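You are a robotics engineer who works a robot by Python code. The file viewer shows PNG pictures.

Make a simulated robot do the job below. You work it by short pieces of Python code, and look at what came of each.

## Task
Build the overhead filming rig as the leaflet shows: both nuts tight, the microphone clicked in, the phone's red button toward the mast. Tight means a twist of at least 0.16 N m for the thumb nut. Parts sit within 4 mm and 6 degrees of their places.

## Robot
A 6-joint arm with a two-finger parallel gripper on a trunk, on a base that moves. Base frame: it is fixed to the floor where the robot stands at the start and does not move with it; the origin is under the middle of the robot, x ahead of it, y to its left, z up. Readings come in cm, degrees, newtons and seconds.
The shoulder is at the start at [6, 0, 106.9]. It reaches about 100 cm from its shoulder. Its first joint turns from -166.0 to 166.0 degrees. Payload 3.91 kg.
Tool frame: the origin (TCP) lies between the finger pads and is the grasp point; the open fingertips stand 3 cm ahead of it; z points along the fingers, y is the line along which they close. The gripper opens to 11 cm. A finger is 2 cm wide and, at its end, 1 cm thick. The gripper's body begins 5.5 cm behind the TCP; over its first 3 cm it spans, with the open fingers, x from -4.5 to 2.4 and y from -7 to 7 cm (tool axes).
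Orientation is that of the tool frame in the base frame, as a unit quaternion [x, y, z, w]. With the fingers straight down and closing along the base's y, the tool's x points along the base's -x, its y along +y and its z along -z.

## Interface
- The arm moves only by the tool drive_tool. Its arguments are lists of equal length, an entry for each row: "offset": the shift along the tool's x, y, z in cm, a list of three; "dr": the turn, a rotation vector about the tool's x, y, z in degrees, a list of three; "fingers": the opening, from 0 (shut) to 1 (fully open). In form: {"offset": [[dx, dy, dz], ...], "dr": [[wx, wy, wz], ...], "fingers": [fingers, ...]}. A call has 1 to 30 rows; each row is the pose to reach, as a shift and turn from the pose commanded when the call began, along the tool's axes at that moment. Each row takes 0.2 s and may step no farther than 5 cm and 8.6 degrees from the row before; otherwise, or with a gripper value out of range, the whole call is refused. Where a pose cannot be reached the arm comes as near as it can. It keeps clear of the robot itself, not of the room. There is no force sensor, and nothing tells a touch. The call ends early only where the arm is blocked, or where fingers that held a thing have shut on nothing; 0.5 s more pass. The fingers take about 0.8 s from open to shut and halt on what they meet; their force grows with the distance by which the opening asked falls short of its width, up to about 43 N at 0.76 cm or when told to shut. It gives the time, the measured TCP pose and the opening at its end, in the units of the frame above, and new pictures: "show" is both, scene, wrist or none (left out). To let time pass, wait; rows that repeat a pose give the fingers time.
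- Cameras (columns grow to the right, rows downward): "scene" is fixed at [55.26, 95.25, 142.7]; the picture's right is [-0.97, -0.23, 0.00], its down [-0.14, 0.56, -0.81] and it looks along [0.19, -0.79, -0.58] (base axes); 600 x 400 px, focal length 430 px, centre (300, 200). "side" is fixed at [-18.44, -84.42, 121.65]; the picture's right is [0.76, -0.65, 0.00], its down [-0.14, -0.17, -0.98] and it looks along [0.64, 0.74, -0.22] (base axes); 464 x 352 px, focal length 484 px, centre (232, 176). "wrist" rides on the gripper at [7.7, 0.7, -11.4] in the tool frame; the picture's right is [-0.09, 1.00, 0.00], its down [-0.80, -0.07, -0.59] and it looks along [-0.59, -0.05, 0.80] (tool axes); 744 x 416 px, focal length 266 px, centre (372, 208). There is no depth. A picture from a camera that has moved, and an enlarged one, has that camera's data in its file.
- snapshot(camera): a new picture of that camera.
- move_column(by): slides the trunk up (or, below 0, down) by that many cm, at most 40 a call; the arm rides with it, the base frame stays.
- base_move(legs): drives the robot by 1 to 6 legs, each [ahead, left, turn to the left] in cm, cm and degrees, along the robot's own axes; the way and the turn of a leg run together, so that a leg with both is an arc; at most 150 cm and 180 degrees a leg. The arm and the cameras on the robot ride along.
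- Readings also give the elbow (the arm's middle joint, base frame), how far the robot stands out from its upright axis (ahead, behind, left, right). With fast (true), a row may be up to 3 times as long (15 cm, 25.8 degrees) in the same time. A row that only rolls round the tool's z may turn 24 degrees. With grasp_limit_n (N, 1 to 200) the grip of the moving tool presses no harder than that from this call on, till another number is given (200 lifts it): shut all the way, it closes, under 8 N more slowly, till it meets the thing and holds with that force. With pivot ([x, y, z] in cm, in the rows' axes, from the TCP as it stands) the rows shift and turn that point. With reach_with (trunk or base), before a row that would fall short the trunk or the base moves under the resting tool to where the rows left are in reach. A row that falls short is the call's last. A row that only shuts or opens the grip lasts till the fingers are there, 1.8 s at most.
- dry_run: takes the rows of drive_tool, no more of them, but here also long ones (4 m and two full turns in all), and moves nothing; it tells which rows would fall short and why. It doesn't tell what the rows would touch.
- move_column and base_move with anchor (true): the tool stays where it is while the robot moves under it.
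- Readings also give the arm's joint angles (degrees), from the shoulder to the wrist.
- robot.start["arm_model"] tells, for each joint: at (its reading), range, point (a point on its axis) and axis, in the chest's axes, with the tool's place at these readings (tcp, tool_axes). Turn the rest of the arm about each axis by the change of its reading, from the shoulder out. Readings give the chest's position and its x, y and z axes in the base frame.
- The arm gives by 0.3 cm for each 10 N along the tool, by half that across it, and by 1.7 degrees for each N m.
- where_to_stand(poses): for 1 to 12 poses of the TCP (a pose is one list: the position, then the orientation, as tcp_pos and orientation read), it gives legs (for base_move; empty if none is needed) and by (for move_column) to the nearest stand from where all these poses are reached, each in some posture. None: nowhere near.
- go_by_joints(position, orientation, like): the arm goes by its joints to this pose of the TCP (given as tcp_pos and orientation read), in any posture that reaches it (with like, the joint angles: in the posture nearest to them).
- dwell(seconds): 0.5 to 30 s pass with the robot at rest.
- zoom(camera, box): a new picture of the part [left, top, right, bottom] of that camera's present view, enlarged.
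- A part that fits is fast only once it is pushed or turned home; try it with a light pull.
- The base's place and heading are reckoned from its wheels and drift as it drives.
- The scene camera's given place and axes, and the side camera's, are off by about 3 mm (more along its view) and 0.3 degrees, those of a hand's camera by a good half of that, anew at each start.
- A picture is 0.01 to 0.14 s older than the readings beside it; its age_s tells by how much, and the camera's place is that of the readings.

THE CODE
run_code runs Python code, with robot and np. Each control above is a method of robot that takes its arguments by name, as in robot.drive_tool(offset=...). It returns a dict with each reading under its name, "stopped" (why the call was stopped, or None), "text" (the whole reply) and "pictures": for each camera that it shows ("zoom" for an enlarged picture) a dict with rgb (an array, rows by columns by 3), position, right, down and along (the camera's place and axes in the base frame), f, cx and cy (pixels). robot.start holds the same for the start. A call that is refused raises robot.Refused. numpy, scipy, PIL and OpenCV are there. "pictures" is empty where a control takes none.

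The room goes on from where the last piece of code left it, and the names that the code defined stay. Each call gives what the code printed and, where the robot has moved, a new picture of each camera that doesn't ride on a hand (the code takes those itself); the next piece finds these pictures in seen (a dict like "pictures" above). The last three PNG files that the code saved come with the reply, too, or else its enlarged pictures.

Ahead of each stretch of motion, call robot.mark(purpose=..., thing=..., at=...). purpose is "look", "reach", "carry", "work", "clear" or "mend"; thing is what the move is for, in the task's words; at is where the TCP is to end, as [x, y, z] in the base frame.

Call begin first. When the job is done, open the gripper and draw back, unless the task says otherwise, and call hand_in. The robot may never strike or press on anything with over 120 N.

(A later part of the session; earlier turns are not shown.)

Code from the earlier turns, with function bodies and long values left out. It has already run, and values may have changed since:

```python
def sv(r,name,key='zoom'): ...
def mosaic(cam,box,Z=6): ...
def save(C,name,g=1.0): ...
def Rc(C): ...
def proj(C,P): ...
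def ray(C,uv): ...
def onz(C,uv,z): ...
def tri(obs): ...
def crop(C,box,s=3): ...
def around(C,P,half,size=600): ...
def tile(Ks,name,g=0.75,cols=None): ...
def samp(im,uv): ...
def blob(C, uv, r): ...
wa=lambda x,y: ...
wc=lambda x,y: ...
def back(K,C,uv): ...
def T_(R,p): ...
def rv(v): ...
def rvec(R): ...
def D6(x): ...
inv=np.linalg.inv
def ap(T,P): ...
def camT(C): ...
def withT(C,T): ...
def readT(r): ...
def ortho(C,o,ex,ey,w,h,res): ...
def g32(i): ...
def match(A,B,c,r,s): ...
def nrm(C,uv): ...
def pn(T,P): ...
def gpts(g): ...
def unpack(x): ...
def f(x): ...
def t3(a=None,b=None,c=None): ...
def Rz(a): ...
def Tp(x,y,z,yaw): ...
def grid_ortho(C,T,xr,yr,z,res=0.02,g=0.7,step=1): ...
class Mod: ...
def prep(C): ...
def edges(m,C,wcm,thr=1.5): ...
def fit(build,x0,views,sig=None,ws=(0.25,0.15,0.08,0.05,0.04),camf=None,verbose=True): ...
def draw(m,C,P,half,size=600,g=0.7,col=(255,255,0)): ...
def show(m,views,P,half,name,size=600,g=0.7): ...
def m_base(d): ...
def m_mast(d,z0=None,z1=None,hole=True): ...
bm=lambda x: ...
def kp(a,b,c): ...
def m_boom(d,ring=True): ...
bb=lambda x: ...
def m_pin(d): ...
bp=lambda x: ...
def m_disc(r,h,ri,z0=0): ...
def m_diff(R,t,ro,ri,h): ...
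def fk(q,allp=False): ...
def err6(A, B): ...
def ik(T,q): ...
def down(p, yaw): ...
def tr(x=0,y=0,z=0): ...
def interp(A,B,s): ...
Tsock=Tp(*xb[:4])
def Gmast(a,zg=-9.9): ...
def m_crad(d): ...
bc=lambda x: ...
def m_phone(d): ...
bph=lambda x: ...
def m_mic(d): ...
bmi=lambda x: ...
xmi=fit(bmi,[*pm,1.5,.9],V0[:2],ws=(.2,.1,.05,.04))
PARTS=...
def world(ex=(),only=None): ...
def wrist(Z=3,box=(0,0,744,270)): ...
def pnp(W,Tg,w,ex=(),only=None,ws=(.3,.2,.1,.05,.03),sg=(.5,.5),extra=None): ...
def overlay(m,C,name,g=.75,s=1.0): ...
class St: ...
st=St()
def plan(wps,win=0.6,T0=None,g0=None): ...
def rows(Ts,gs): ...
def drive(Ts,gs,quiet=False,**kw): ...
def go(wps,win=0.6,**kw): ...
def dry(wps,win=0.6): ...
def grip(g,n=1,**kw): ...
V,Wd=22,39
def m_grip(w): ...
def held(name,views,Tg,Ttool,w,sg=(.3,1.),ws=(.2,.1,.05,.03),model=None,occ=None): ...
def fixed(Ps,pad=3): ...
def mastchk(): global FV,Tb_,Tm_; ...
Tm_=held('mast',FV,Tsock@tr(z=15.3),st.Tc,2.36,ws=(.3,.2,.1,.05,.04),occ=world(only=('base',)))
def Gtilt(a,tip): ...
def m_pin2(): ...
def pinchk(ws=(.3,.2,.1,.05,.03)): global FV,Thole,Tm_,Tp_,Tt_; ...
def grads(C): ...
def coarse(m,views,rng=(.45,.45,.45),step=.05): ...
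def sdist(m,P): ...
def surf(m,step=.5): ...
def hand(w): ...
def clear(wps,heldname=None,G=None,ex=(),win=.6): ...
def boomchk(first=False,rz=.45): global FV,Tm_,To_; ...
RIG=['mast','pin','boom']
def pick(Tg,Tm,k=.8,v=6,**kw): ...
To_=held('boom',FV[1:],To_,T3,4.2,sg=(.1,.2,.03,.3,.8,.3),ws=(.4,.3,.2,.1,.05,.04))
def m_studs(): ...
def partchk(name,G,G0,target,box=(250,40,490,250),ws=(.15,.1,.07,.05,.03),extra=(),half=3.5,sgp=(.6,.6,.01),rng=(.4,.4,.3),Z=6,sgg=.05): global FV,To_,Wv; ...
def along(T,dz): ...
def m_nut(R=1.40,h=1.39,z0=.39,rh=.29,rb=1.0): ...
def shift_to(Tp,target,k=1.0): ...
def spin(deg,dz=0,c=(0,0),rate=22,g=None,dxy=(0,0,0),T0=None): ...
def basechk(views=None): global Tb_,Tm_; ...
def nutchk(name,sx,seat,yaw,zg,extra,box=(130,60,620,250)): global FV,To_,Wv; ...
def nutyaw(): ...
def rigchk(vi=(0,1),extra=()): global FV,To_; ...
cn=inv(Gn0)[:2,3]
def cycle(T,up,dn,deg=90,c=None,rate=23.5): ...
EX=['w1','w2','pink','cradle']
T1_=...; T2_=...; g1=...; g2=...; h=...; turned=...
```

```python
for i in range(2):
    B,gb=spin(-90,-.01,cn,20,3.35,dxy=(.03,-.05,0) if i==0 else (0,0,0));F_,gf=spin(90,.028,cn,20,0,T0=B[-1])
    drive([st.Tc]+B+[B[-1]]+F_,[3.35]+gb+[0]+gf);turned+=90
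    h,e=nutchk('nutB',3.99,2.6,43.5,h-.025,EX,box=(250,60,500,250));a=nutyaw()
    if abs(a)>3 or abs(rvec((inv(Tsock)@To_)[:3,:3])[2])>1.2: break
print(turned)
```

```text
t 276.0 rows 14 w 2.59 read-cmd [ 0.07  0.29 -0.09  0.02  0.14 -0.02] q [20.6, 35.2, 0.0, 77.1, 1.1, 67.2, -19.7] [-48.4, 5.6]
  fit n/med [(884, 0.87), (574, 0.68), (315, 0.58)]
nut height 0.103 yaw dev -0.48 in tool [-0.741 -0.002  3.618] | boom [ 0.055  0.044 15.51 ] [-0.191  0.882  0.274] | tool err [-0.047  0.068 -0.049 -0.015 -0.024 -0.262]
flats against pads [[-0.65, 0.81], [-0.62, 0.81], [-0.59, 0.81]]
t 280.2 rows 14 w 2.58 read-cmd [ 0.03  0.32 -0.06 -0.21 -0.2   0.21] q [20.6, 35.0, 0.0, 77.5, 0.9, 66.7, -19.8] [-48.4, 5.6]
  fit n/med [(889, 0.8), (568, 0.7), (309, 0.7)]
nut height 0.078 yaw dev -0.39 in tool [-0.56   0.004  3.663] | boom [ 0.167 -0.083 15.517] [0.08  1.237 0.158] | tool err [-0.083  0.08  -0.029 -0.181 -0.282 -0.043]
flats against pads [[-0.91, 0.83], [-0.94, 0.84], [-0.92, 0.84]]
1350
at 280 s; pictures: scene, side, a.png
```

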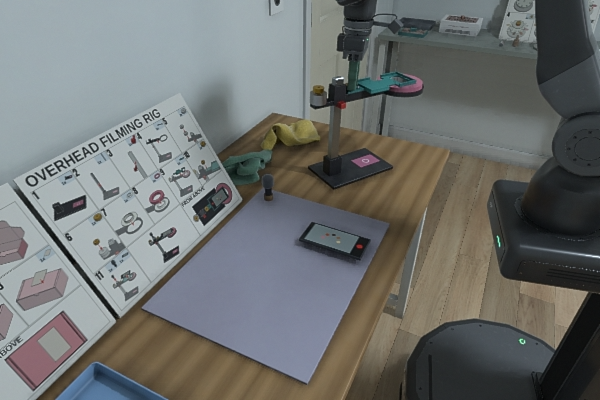

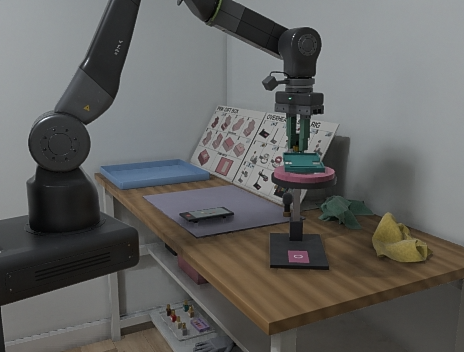

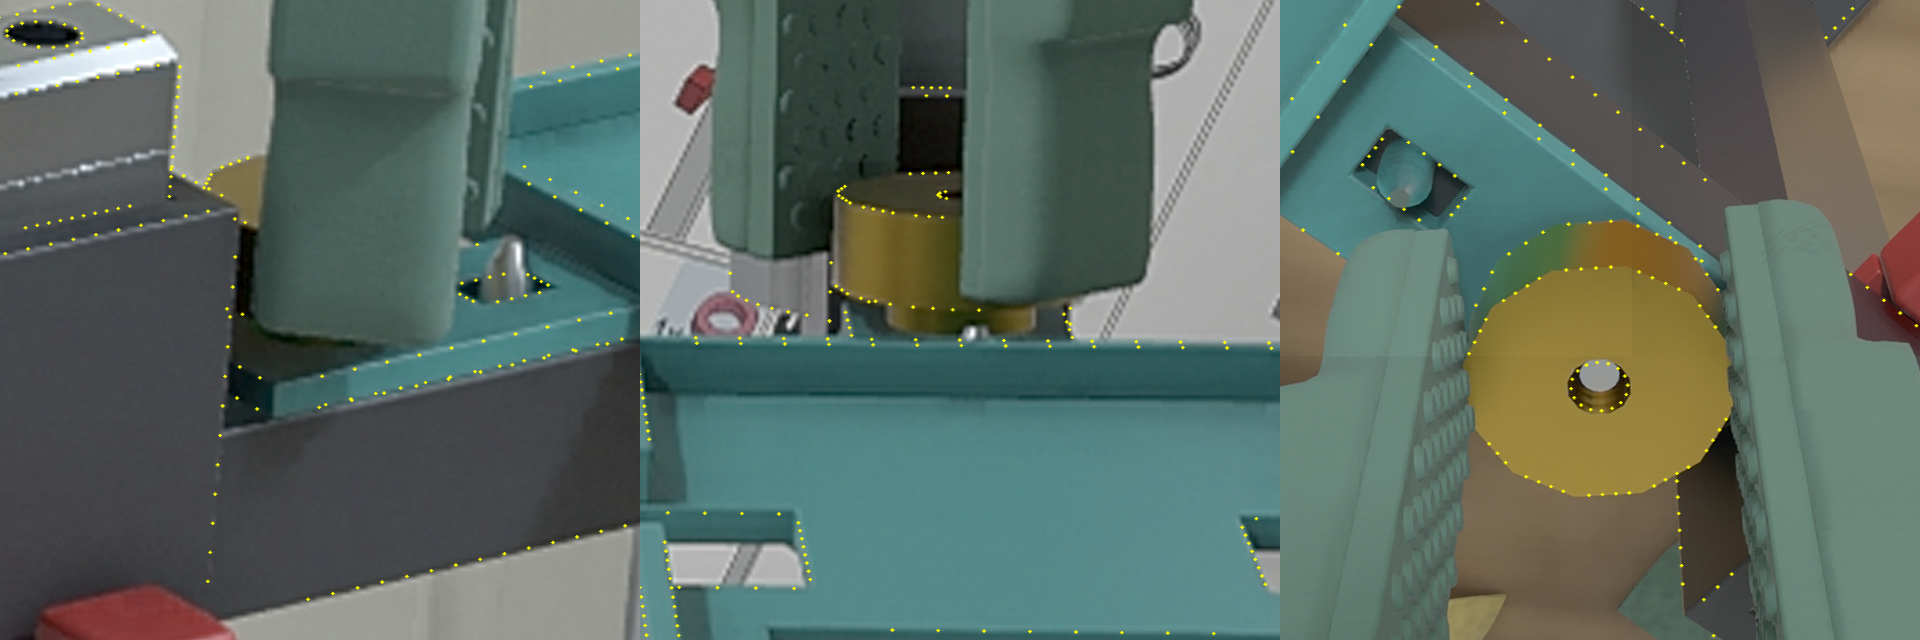

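```python
B,gb=spin(-90,0,cn,20,3.35);F_,gf=spin(75,.02,cn,13,0,T0=B[-1])
drive([st.Tc]+B+[B[-1]]+F_,[3.35]+gb+[0]+gf);turned+=75
a=nutyaw();h,e=nutchk('nutB',3.99,2.6,-31+a,h-.02,EX,box=(190,0,620,250));a=nutyaw()
```

```text
t 285.1 rows 15 w 2.59 read-cmd [ 0.09  0.27  0.12 -0.11  0.11  0.25] q [20.6, 35.2, 0.0, 77.2, 0.9, 67.0, -34.9] [-48.4, 5.6]
flats against pads [[-8.33, 2.24], [0.13, 1.95], [3.97, 1.97]]
  fit n/med [(897, 0.81), (648, 0.91), (281, 0.54)]
nut height 0.051 yaw dev -0.37 in tool [-0.655 -0.006  3.655] | boom [ 0.097 -0.023 15.517] [ 0.097  1.033 -0.452] | tool err [-0.101  0.11  -0.03  -0.122 -0.195  0.278]
flats against pads [[-0.85, 0.79], [-0.83, 0.79], [-0.81, 0.77]]
at 285 s; pictures: scene, side, a.png
```

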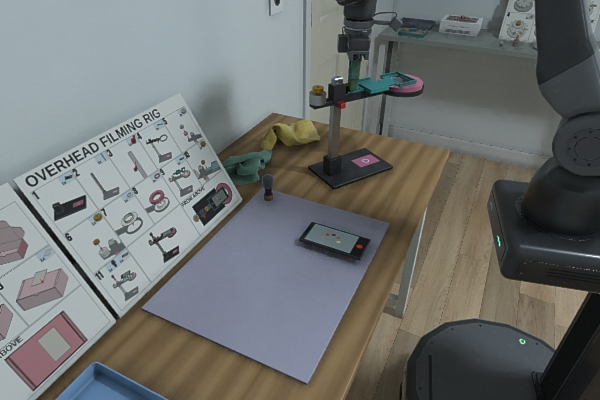

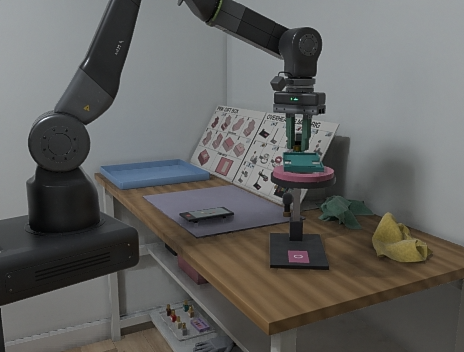

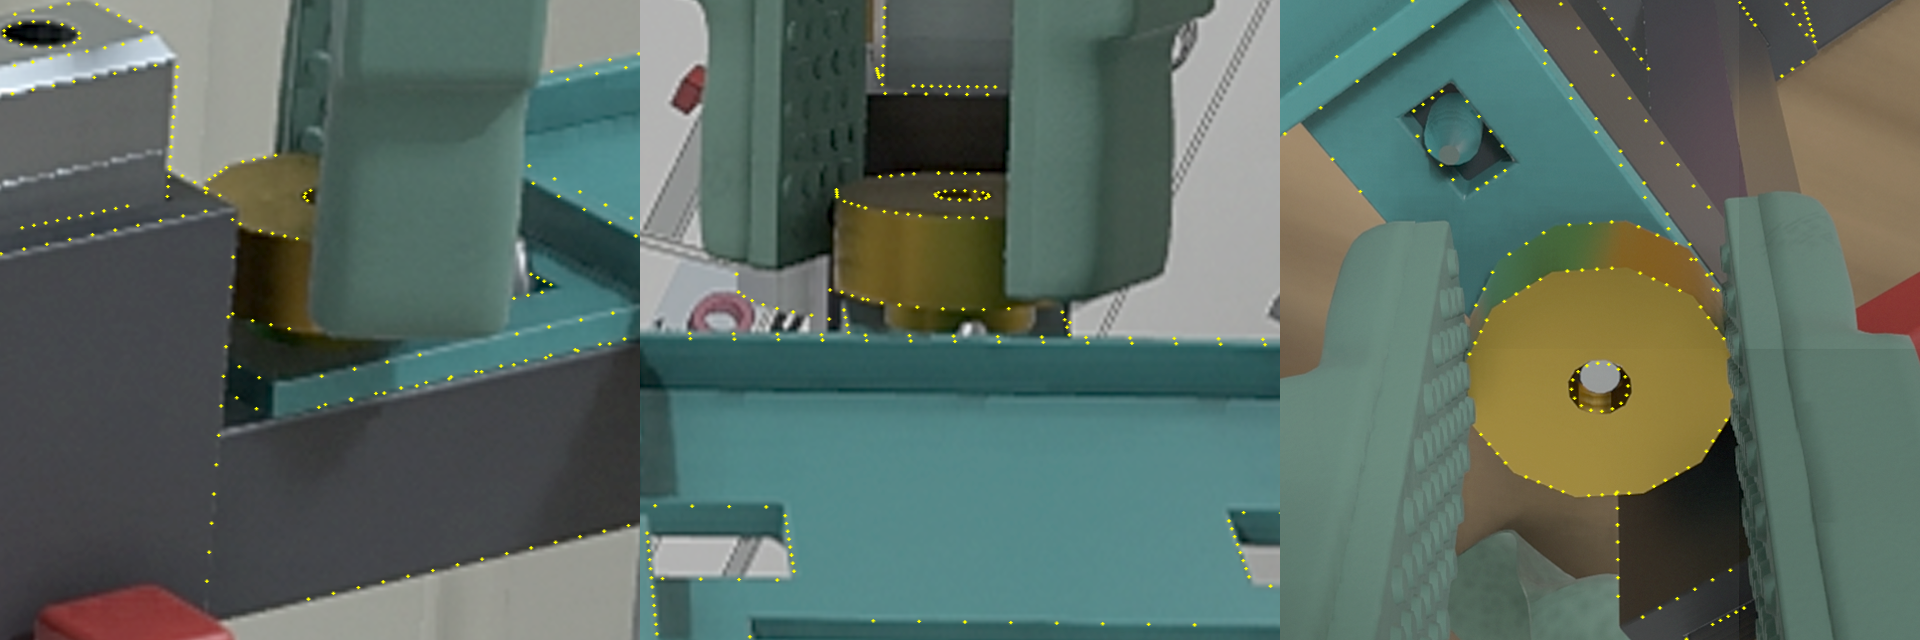

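```python
B,gb=spin(-60,0,cn,16,3.35)
B=[T@tr(-.33*u,0,.15*u) for T,u in zip(B,np.linspace(0,1,len(B)+1)[1:])]
c2=np.array([cn[0]+.33,0])
F_,gf=spin(38,.01,c2,7,0,T0=B[-1])
drive([st.Tc]+B+[B[-1]]+F_,[3.35]+gb+[0]+gf);ty=29-38
nutchk.tool=nutchk.tool@tr(-.33,0,.15)
a=nutyaw();h,e=nutchk('nutB',3.99,2.6,ty+a,h-.01,EX,box=(190,0,620,250));a=nutyaw()
v,m=basechk();PARTS['base']=(PARTS['base'][0],Tsock)
```

```text
t 289.4 rows 14 w 2.69 read-cmd [ 0.02  0.26 -0.13 -0.06  0.11  0.13] q [20.6, 35.7, 0.0, 76.7, 1.0, 67.1, -56.8] [-48.4, 5.6]
flats against pads [[12.27, 1.81], [2.44, 2.82], [7.24, 2.76]]
  fit n/med [(893, 0.77), (726, 0.77), (161, 1.08)]
nut height 0.047 yaw dev 0.77 in tool [-0.422  0.042  3.525] | boom [ 0.081  0.008 15.511] [-0.003  0.638 -1.626] | tool err [-0.091  0.035  0.017 -0.114 -0.019  0.404]
flats against pads [[-8.85, 0.81], [-8.83, 0.81], [12.65, 1.27]]
  fit n/med [(151, 0.18), (138, 0.35)]
  held base [-0.008 -0.012 -0.018  0.175 -0.076 -0.027] [0.006 0.006 0.007 0.127 0.036 0.055]
  fit n/med [(155, 0.43), (100, 0.56)]
  held mast [ 0.112  0.05   0.014 -0.198  0.395 -0.149] [0.008 0.006 0.005 0.036 0.048 0.218]
base [-0.008 -0.012 -0.018] [ 0.175 -0.076 -0.027] mast lean [-0.198  0.395 -0.149]
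at 289 s; pictures: scene, side, a.png
```

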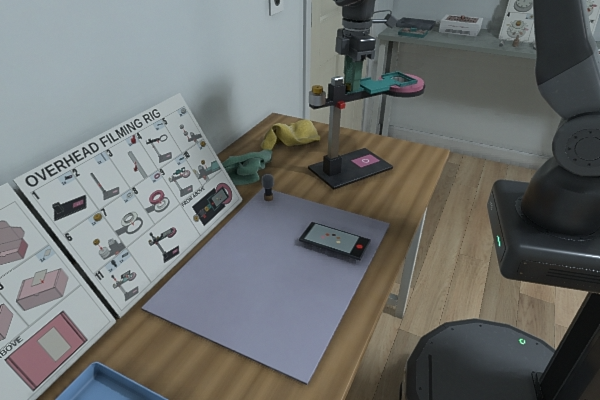

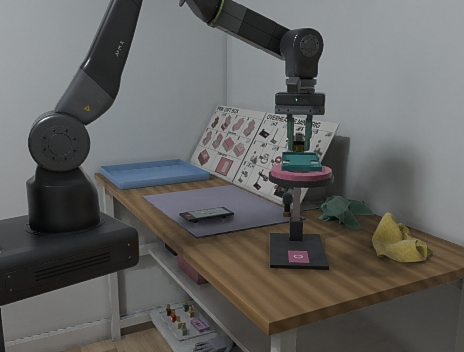

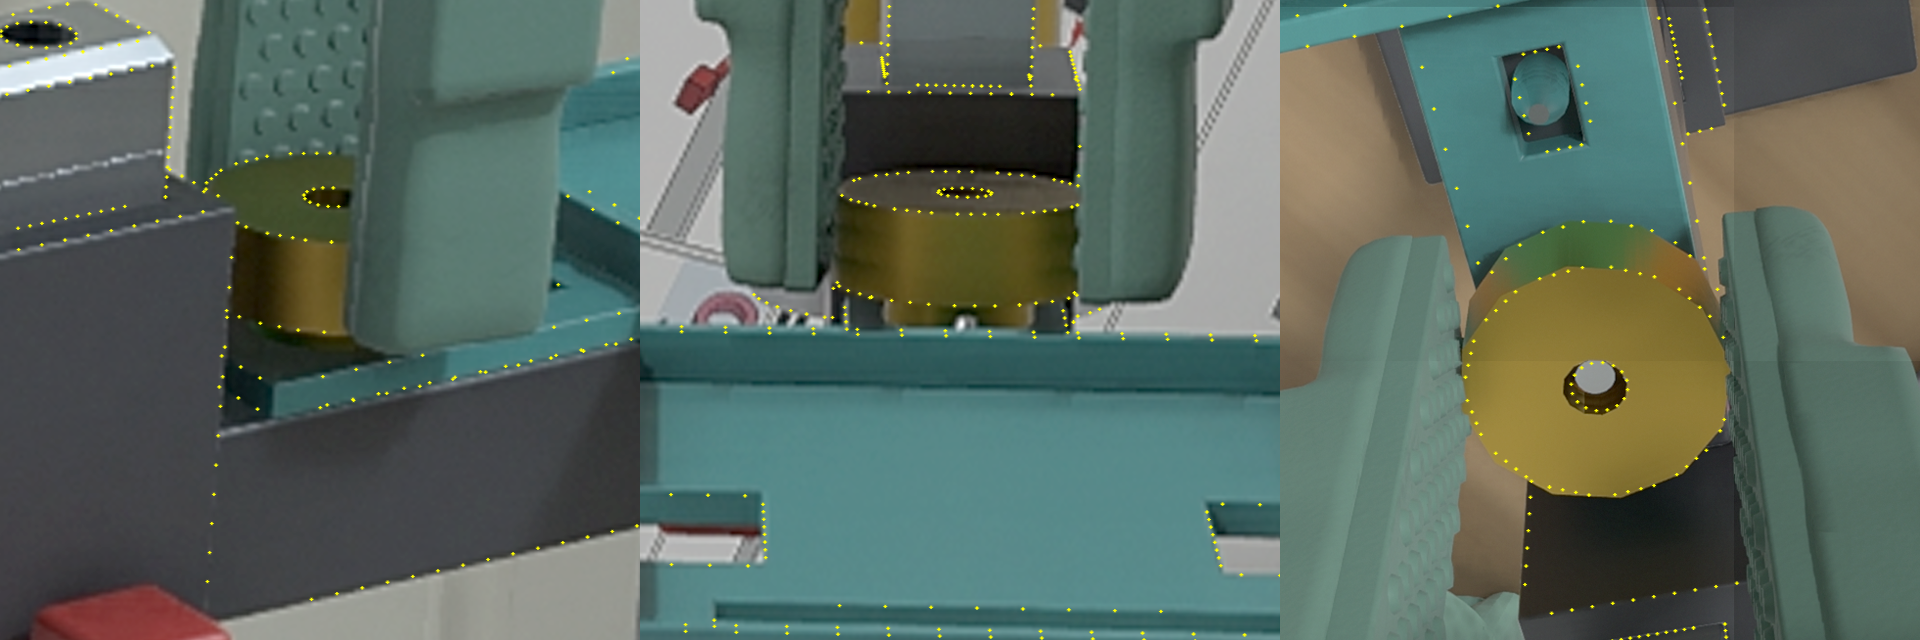

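```python
drive(*spin(13,0,(-.35,0),4,0));ty-=13
a=nutyaw();h,e=nutchk('nutB',3.99,2.6,ty+a+2,.047,['w1','w2','pink'],box=(190,0,620,250));a=nutyaw()
v,m=basechk();PARTS['base']=(PARTS['base'][0],Tsock)
```

```text
t 290.8 rows 5 w 2.66 read-cmd [ 0.09  0.43  0.03  0.12 -0.15  0.67] q [20.6, 35.6, 0.0, 76.8, 1.2, 67.0, -44.4] [-48.4, 5.6]
flats against pads [[-10.98, 1.75], [3.41, 0.88], [3.44, 0.88]]
  fit n/med [(686, 0.62), (502, 0.67), (156, 0.29)]
nut height 0.043 yaw dev 0.81 in tool [-0.293  0.005  3.402] | boom [ 0.069 -0.006 15.517] [-0.143  0.561 -2.136] | tool err [ 0.022  0.172 -0.095  0.006 -0.064  0.755]
flats against pads [[2.04, 1.13], [3.5, 0.83], [3.54, 0.83]]
  fit n/med [(143, 0.18), (134, 0.34)]
  held base [-0.008 -0.01  -0.019  0.159 -0.077 -0.03 ] [0.006 0.006 0.007 0.131 0.037 0.056]
  fit n/med [(155, 0.42), (94, 0.61)]
  held mast [ 0.102  0.069  0.012 -0.28   0.371 -0.197] [0.008 0.007 0.005 0.038 0.049 0.223]
base [-0.008 -0.01  -0.019] [ 0.159 -0.077 -0.03 ] mast lean [-0.28   0.371 -0.197]
at 291 s; pictures: scene, side, a.png
```

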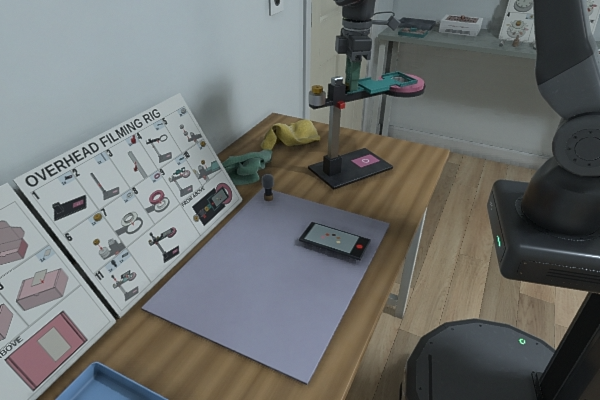

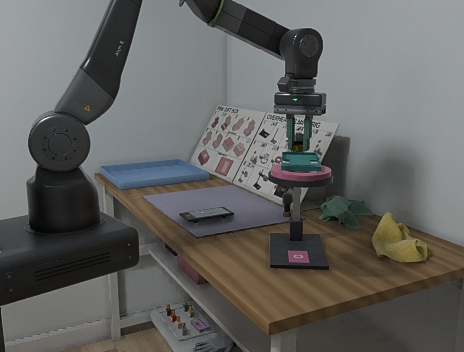

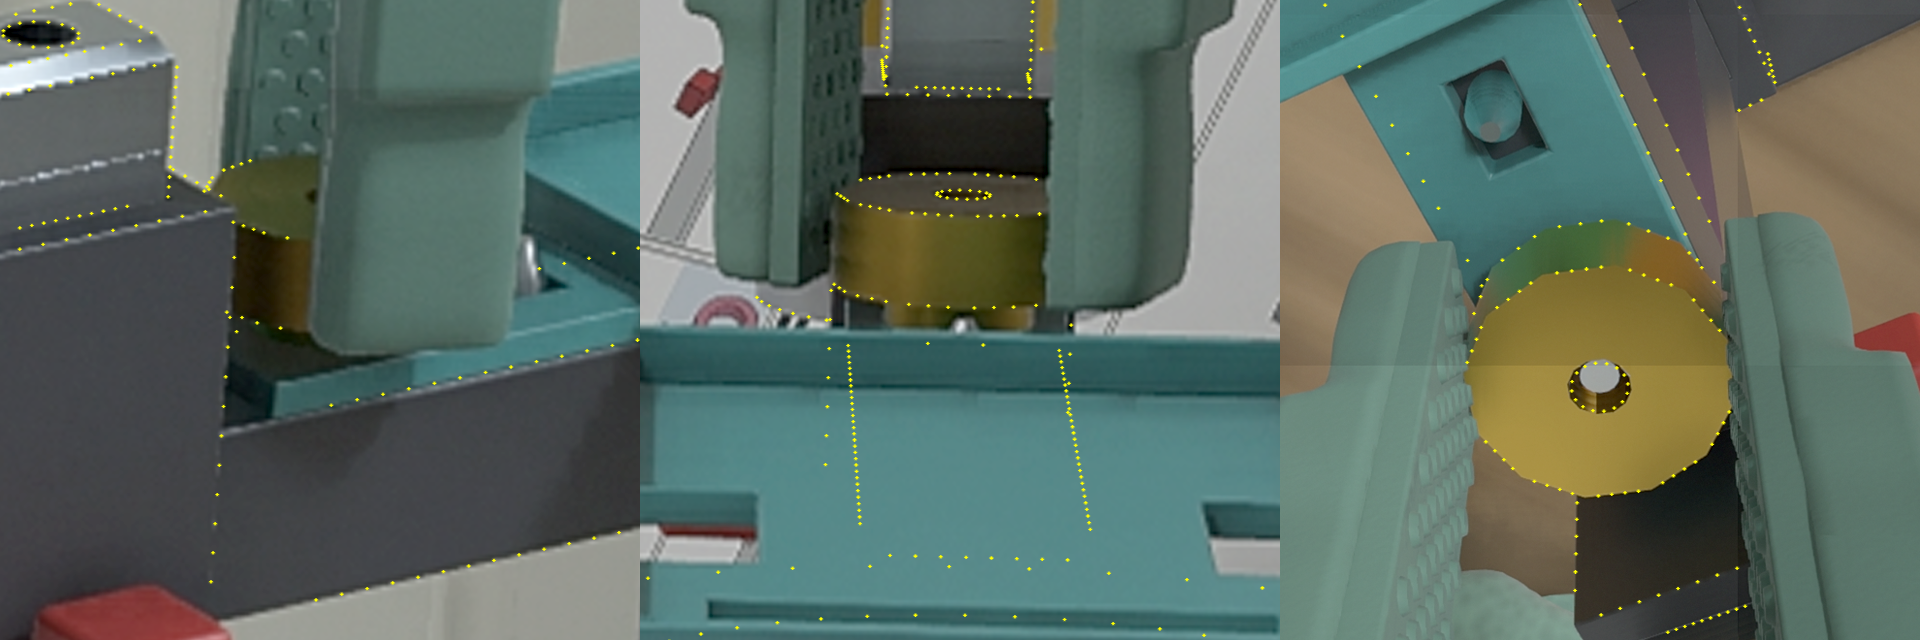

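```python
PARTS['nutB']=(PARTS['nutB'][0],nutchk.N);RIG.append('nutB')
Tmi0=Tp(*xmi[:3],215);PARTS['mic']=(PARTS['mic'][0],Tmi0)
Gi=Gtilt(0,[0,0,2.5]);Tg=Tmi0@Gi
robot.mark(purpose='clear',thing='thumb nut for the cradle',at=(tr(z=7)@st.Tc)[:3,3].round(1).tolist())
grip(3.6)
wp=[(tr(z=7.5)@st.Tc,14,30,None),(tr(-1,0,25)@Tg,V,30,4.4),(tr(z=10)@Tg,V,Wd,None),(tr(z=4.3)@Tg,10,30,None)]
dry(wp);clear(wp)
robot.mark(purpose='reach',thing='microphone',at=Tg[:3,3].round(1).tolist())
go(wp)
W2=wrist(3);T2=pnp(W2,st.Tc,4.4,ex=RIG,sg=(.15,.2));print(err6(st.Tc,T2))
overlay(pnp.m,pnp.C,'a.png',s=.6)
rigchk((1,),['w1','w2','pink'])
```

```text
t 291.5 rows 1 w 3.64 read-cmd [ 0.11  0.29  0.03  0.24 -0.13  0.31] q [20.6, 35.8, 0.0, 76.4, 1.2, 67.3, -44.1] [-48.4, 5.6]
18 rows; max step 4.29 2.12 every row is in reach
clearance 0.3 0.8 2.1 3.2 3.8 3.3 4.2 4.8 7.9 10.2 11.1 8.6 5.2 3.5 2.9 2.1 1.3 1.2
t 296.1 rows 18 w 4.43 read-cmd [0.1  0.2  0.03 0.   0.   0.17] q [-0.8, 60.5, 0.0, 58.8, -0.1, 60.5, -34.1] [-48.4, 5.6]
  fit n/med [(106, 0.41)]
[-0.021  0.009 -0.01  -0.142 -0.146  0.014]
  fit n/med [(421, 0.9)]
boom [ 0.142 -0.059 15.523] [-0.209  1.143  0.097]
at 296 s; pictures: scene, side, a.png
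```

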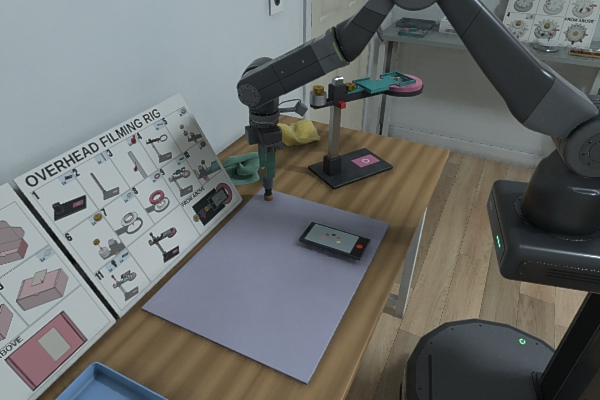

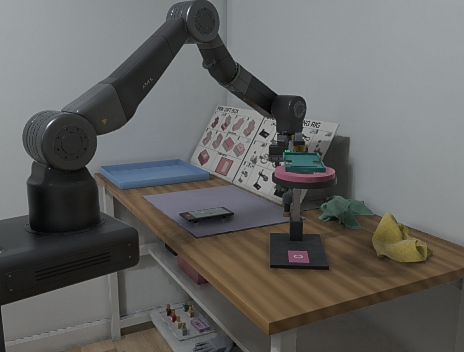

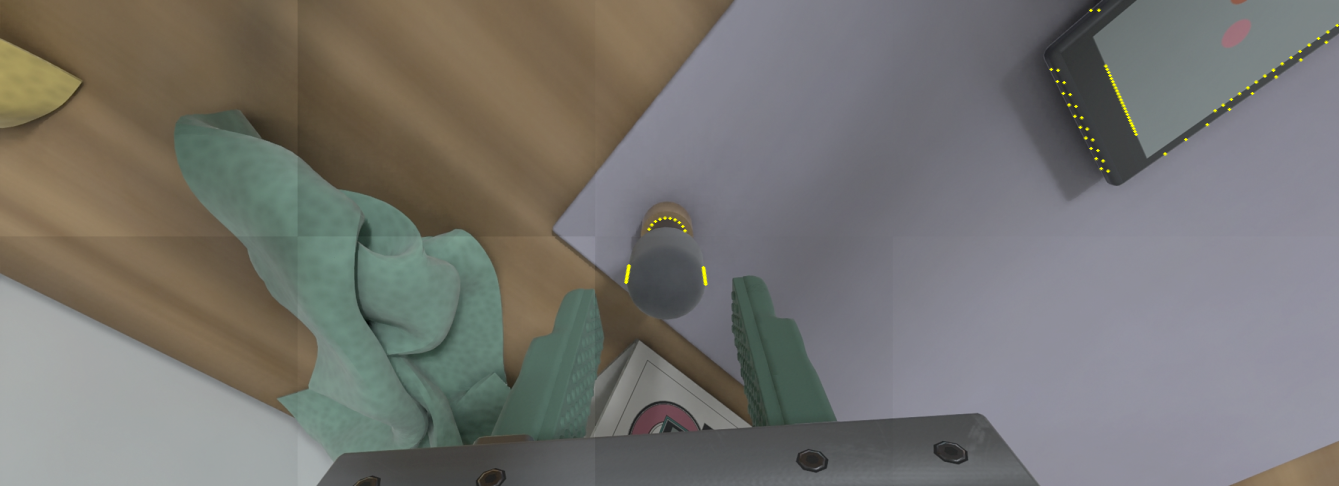

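```python
pick(Tg,T2,k=.3,v=6)
assert 2.4<st.r['width']<3.1
Tst=PARTS['mast'][1]@tr(z=6.73);Tst=T_(Tsock[:3,:3]@rv([0,.45,0]),ap(To_,[-.06,0,6.48]))
wp=[(tr(z=2.5)@st.Tc,5,30,None),(tr(z=7)@st.Tc,14,30,None),(tr(-3,-3,30)@st.Tc@Tp(0,0,0,-5),V,30,None),(Tst@tr(z=5.5)@Gi,18,30,None),(Tst@tr(z=2.7)@Gi,6,30,None),(Tst@tr(z=2.1)@Gi,2,30,None)]
dry(wp);clear(wp,'mic',Gi)
robot.mark(purpose='carry',thing='microphone',at=(Tst@Gi)[:3,3].round(1).tolist())
go(wp)
FV=fixed(ap(To_,[[-9,0,0],[28,0,0],[21,7,0],[21,-7,0],[0,0,17],[0,0,-20]]),3)
show(PARTS['mic'][0].at(st.Tc@inv(Gi))+world(only=('mast','boom')),FV,ap(Tst,[0,0,3]),6,'a.png',900)
```

```text
t 298.7 rows 8 w 2.79 read-cmd [ 0.1   0.37 -0.03 -0.18  0.18  0.02] q [-0.9, 64.4, 0.0, 58.8, -0.2, 56.8, -34.0] [-48.4, 5.6]
21 rows; max step 4.41 1.02 every row is in reach
clearance 2.8/4.3 2.8/4.5 2.8/4.9 2.8/5.5 2.7/6.7 2.8/8.6 4.9/11.1 8.7/9.9 9.4/9.3 9.9/8.7 10.3/8.2 9.4/6.3 8.5/4.7 8.2/4.9 7.7/3.8 7.4/3.5 6.4/2.5 5.5/1.5 4.9/0.9 4.7/0.7 4.6/0.7
t 303.5 rows 21 w 2.79 read-cmd [ 0.17  0.14 -0.04 -0.14 -0.11  0.2 ] q [16.4, 33.5, 0.0, 66.7, 0.3, 79.5, -61.4] [-48.4, 5.6]
at 303 s; pictures: scene, side, a.png
```

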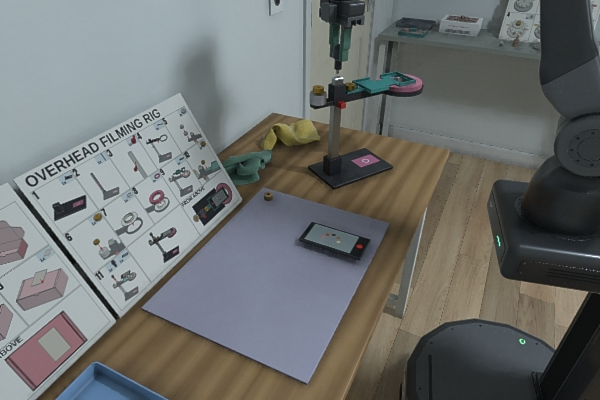

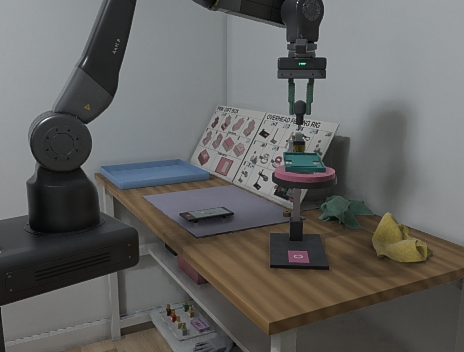

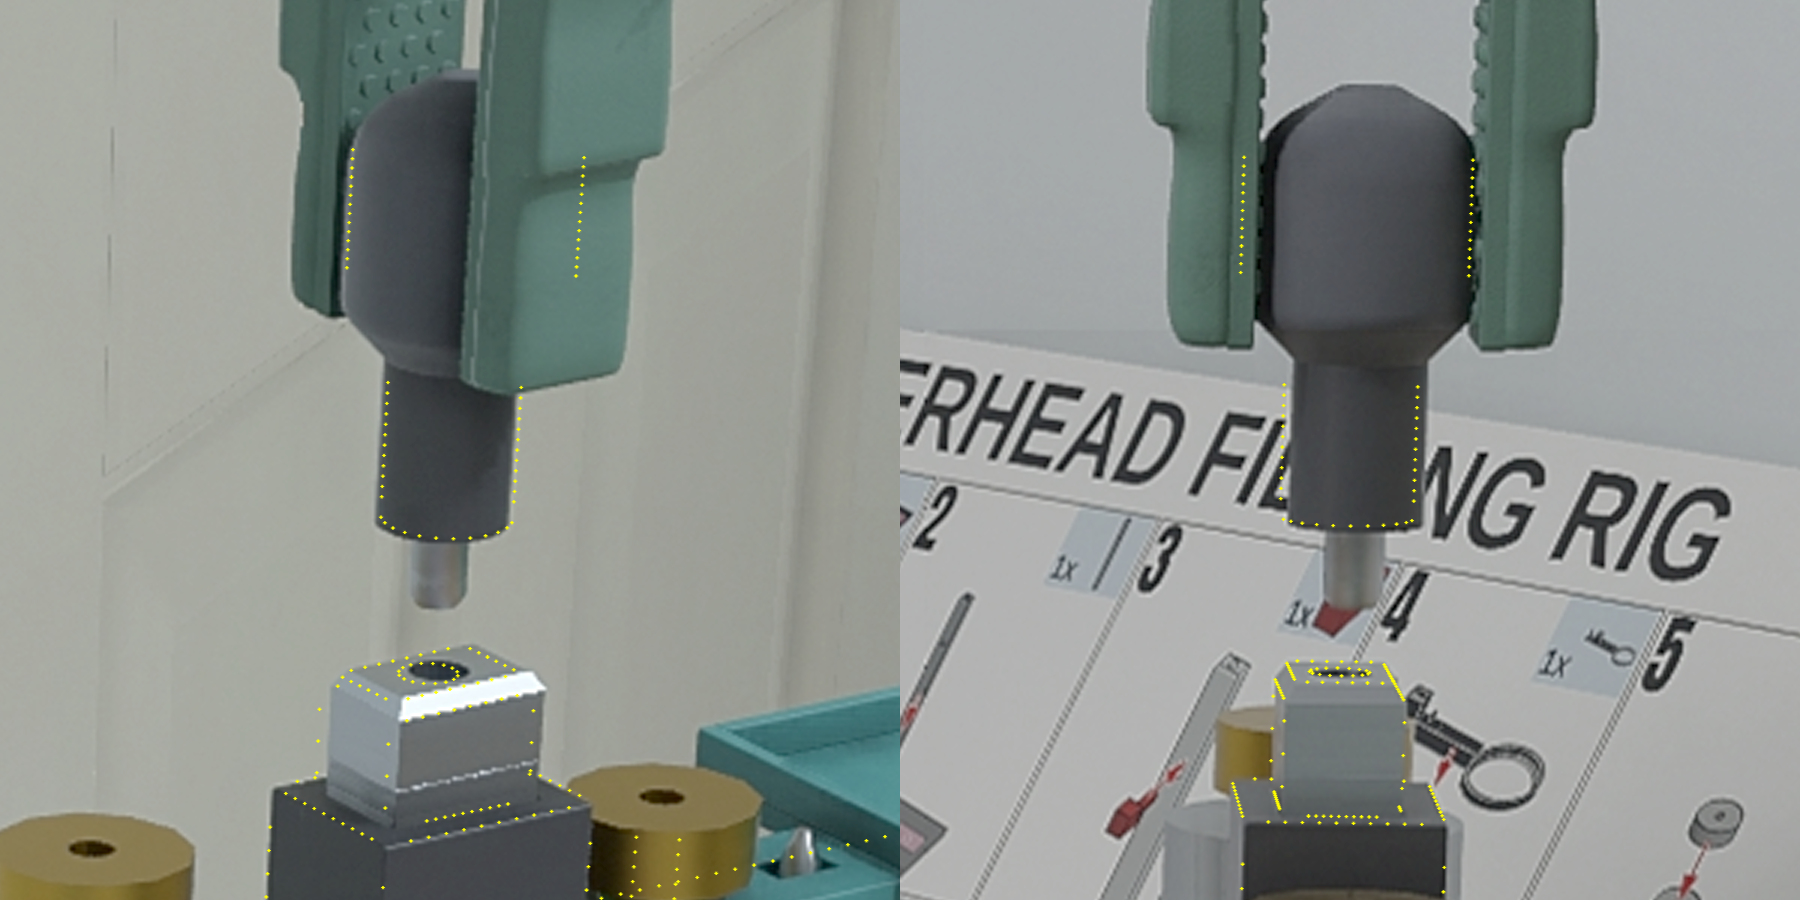

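```python
mm=m_mic([1.5,.88,3,5,2]);mm.rod([0,0],.37,-.92,0,10);mm.circ([0,0,-1.05],.28,'bot',16);mm.ocyl([0,0],1.3,5,6.05);mm.ocyl([0,0],.37,-.9,0);PARTS['mic']=(mm,Tmi0)
def micchk(first=False):
    global FV,Tm_,Ti_
    FV=fixed(ap(Tsock,[[-9,0,16],[9,0,16],[0,0,34],[0,0,-3]]),3)
    m0=Tsock@tr(z=-5.01)@D6([0,0,0,0,.4,0])@tr(z=20.295) if first else PARTS['mast'][1]
    Tg=st.Tc@inv(Gi);oc=world(only=('base','pin','boom','nutB','cradle','pink'))
    Tm_=held('mast',FV,m0,st.Tc,2.79,ws=(.15,.1,.05,.04),sg=(.2,.2,.02,.4,.4,.2),occ=oc+mm.at(Tg));m1=held.m;PARTS['mast']=(PARTS['mast'][0],Tm_)
    Ti_=held('mic',FV,Tg,st.Tc,2.79,ws=(.3,.2,.15,.1,.05,.04),sg=(.2,.2,.3,.5,.5,.01),occ=oc+world(only=('mast',)))
    E=inv(Tm_@tr(z=6.73))@Ti_;print('plug tip',ap(E,[0,0,-1.05]),'shoulder gap %.3f'%E[2,3],rvec(E[:3,:3]),'mast lean',rvec((inv(Tsock)@Tm_)[:3,:3]))
    show(m1+held.m,FV,ap(Tm_,[0,0,8.3]),4,'a.png',800);return ap(E,[0,0,-1.05])
e=micchk(True)
```

```text
fit n/med [(157, 0.47), (100, 0.44)]
  held mast [ 0.033 -0.03  -0.002  0.027  0.153  0.109] [0.007 0.006 0.005 0.035 0.048 0.173]
  fit n/med [(73, 0.32), (61, 0.77)]
  held mic [ 0.012  0.111 -0.094 -0.235 -0.14  -0.   ] [0.01  0.007 0.008 0.288 0.257 0.01 ]
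plug tip [-0.014  0.105  0.946] shoulder gap 1.996 [-0.262 -0.243 -0.109] mast lean [0.027 0.553 0.109]
at 303 s; pictures: a.png
```

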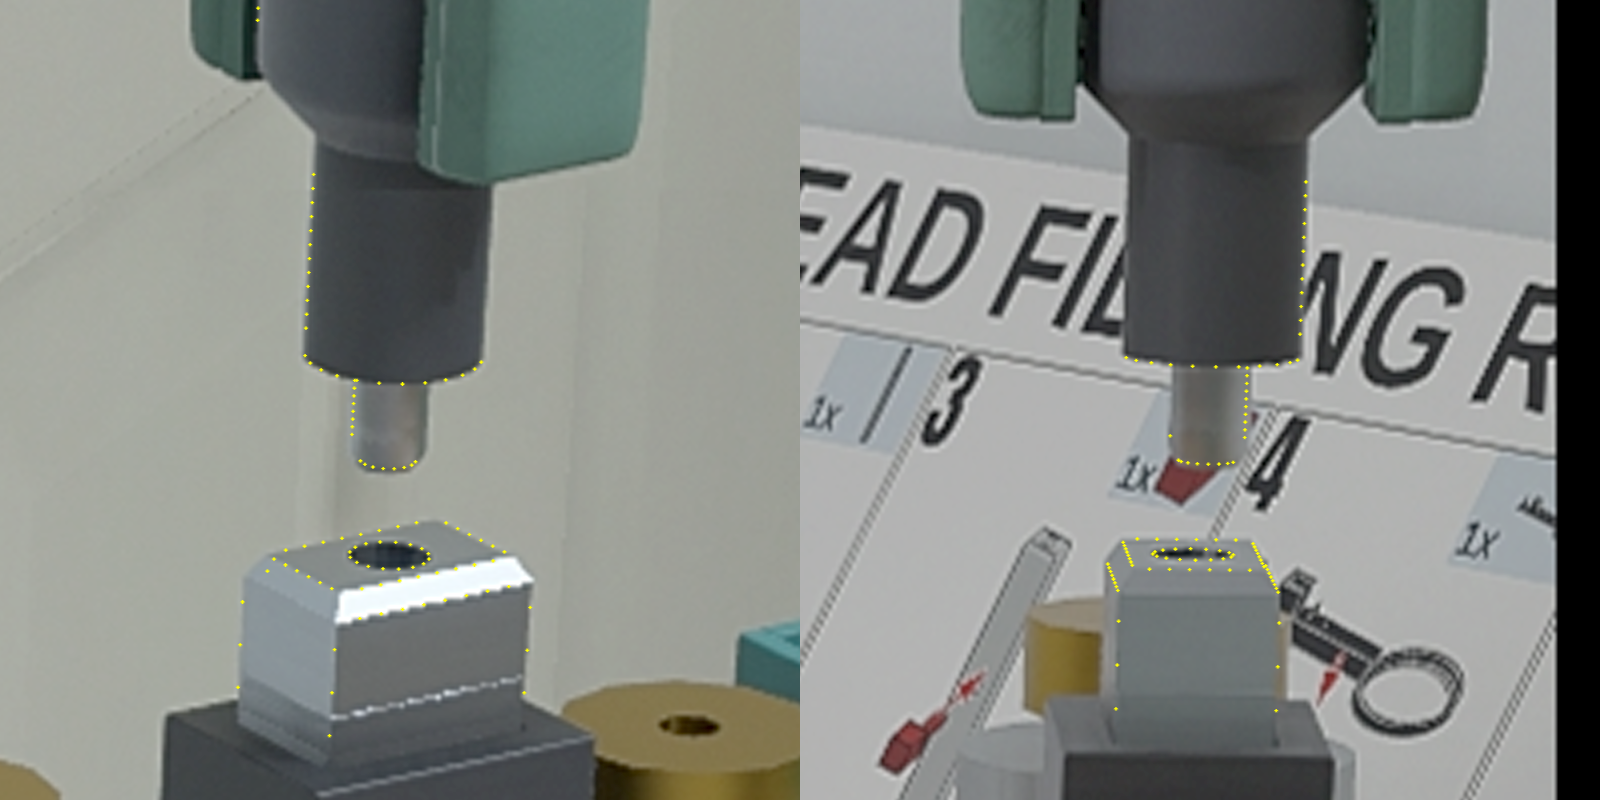

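```python
Gi=inv(Ti_)@st.Tc;Rm=Tm_[:3,:3]
A=tr(*(Rm@[-.7*e[0],-.7*e[1],-.75]))@st.Tc
go([(A,1.4,5,None),(tr(*(Rm@[0,0,-.62]))@A,1,5,None)],win=.3)
e=micchk()
```

```text
t 305.4 rows 8 w 2.79 read-cmd [ 0.08  0.24  0.14 -0.14 -0.11  0.2 ] q [16.3, 33.8, 0.0, 68.2, 0.3, 77.6, -61.3] [-48.4, 5.6]
  fit n/med [(148, 0.5), (89, 0.41)]
  held mast [-0.    -0.002  0.002  0.001  0.01   0.094] [0.008 0.006 0.006 0.037 0.05  0.172]
  fit n/med [(62, 0.28), (53, 0.48)]
  held mic [-0.015 -0.083  0.128  0.048  0.017 -0.   ] [0.01  0.007 0.009 0.305 0.268 0.01 ]
plug tip [-0.022 -0.048 -0.297] shoulder gap 0.753 [-0.216 -0.237 -0.203] mast lean [0.029 0.563 0.203]
at 305 s; pictures: scene, side, a.png
```

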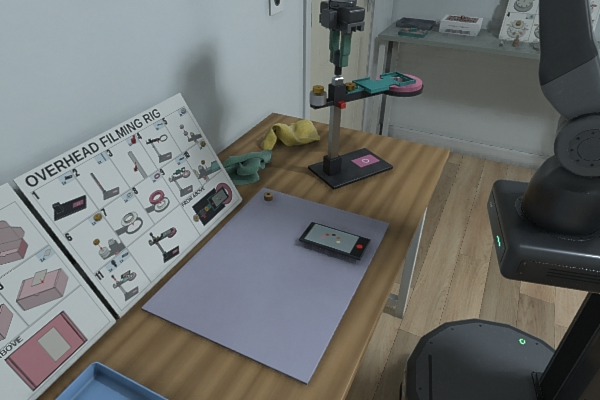

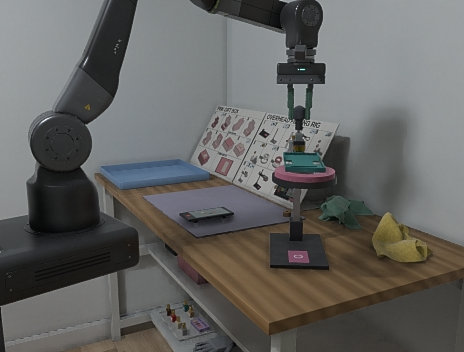

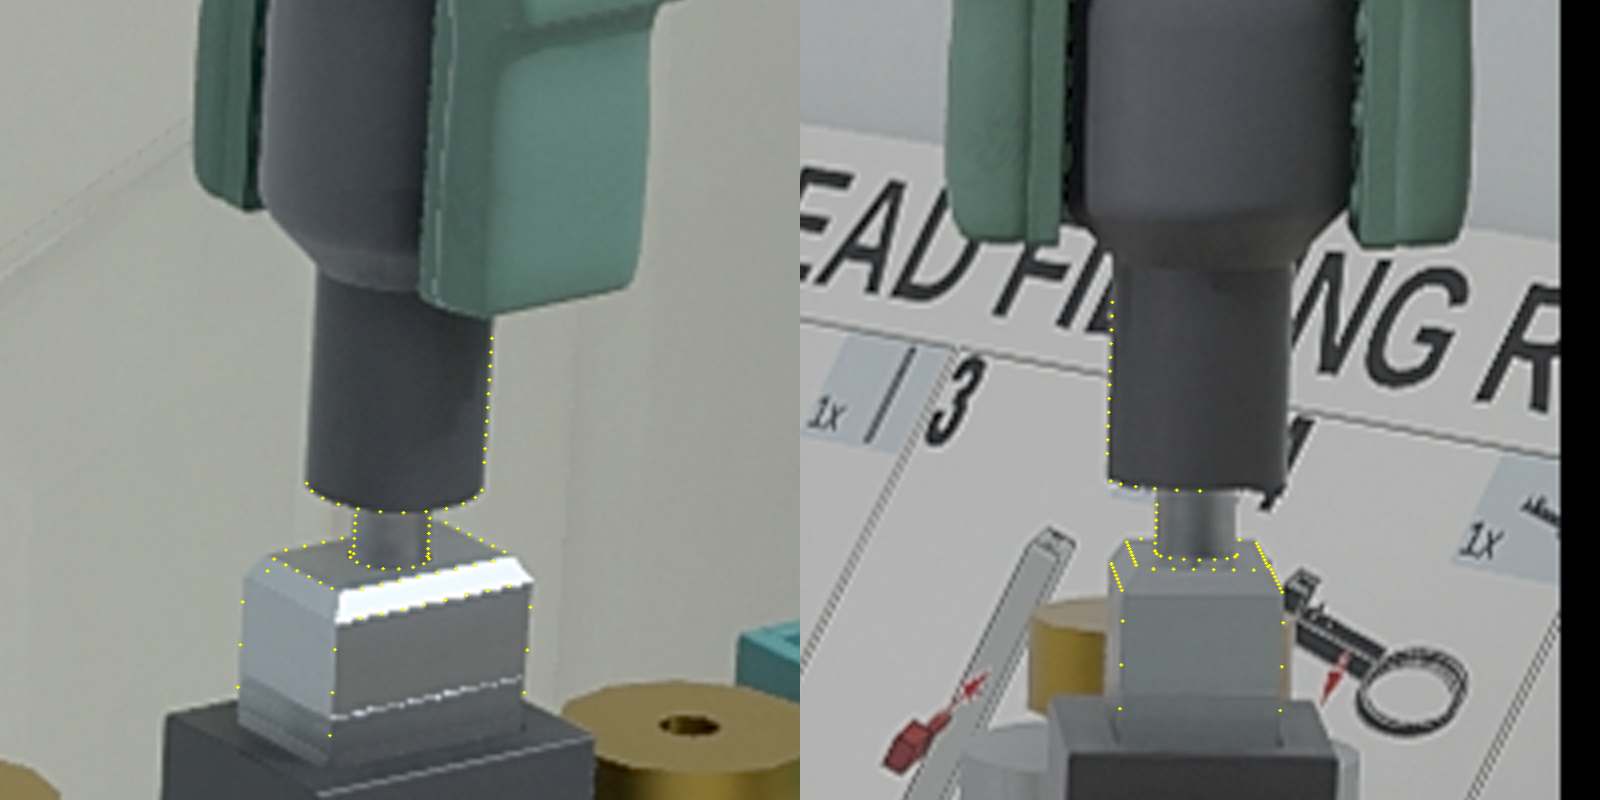

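```python
Gi=inv(Ti_)@st.Tc;Tent=st.Tc.copy();Wi0=wrist(6,(310,130,434,240))
A=tr(*(Rm@[.01,.025,-1.28]))@st.Tc
robot.mark(purpose='work',thing='microphone',at=A[:3,3].round(1).tolist())
go([(A,1,5,None)],win=.3)
Gi=tr(z=-.6)@Gi;e=micchk();Wi1=wrist(6,(310,130,434,240));tile([Wi0,Wi1],'b.png')
```

```text
t 307.2 rows 8 w 2.79 read-cmd [ 0.06  0.09  0.56 -0.14 -0.11  0.2 ] q [16.5, 34.3, 0.0, 68.8, 0.4, 76.5, -61.5] [-48.4, 5.6]
  fit n/med [(132, 0.4), (83, 0.39)]
  held mast [ 0.023 -0.011  0.004  0.051  0.066  0.085] [0.008 0.006 0.008 0.035 0.053 0.168]
  fit n/med [(43, 0.25), (35, 0.63)]
  held mic [ 0.053  0.003 -0.069  0.071  0.128 -0.   ] [0.013 0.01  0.011 0.371 0.315 0.01 ]
plug tip [ 0.008 -0.001 -1.05 ] shoulder gap 0.000 [-0.196 -0.175 -0.288] mast lean [0.08  0.63  0.287]
at 307 s; pictures: scene, side, a.png, b.png
```

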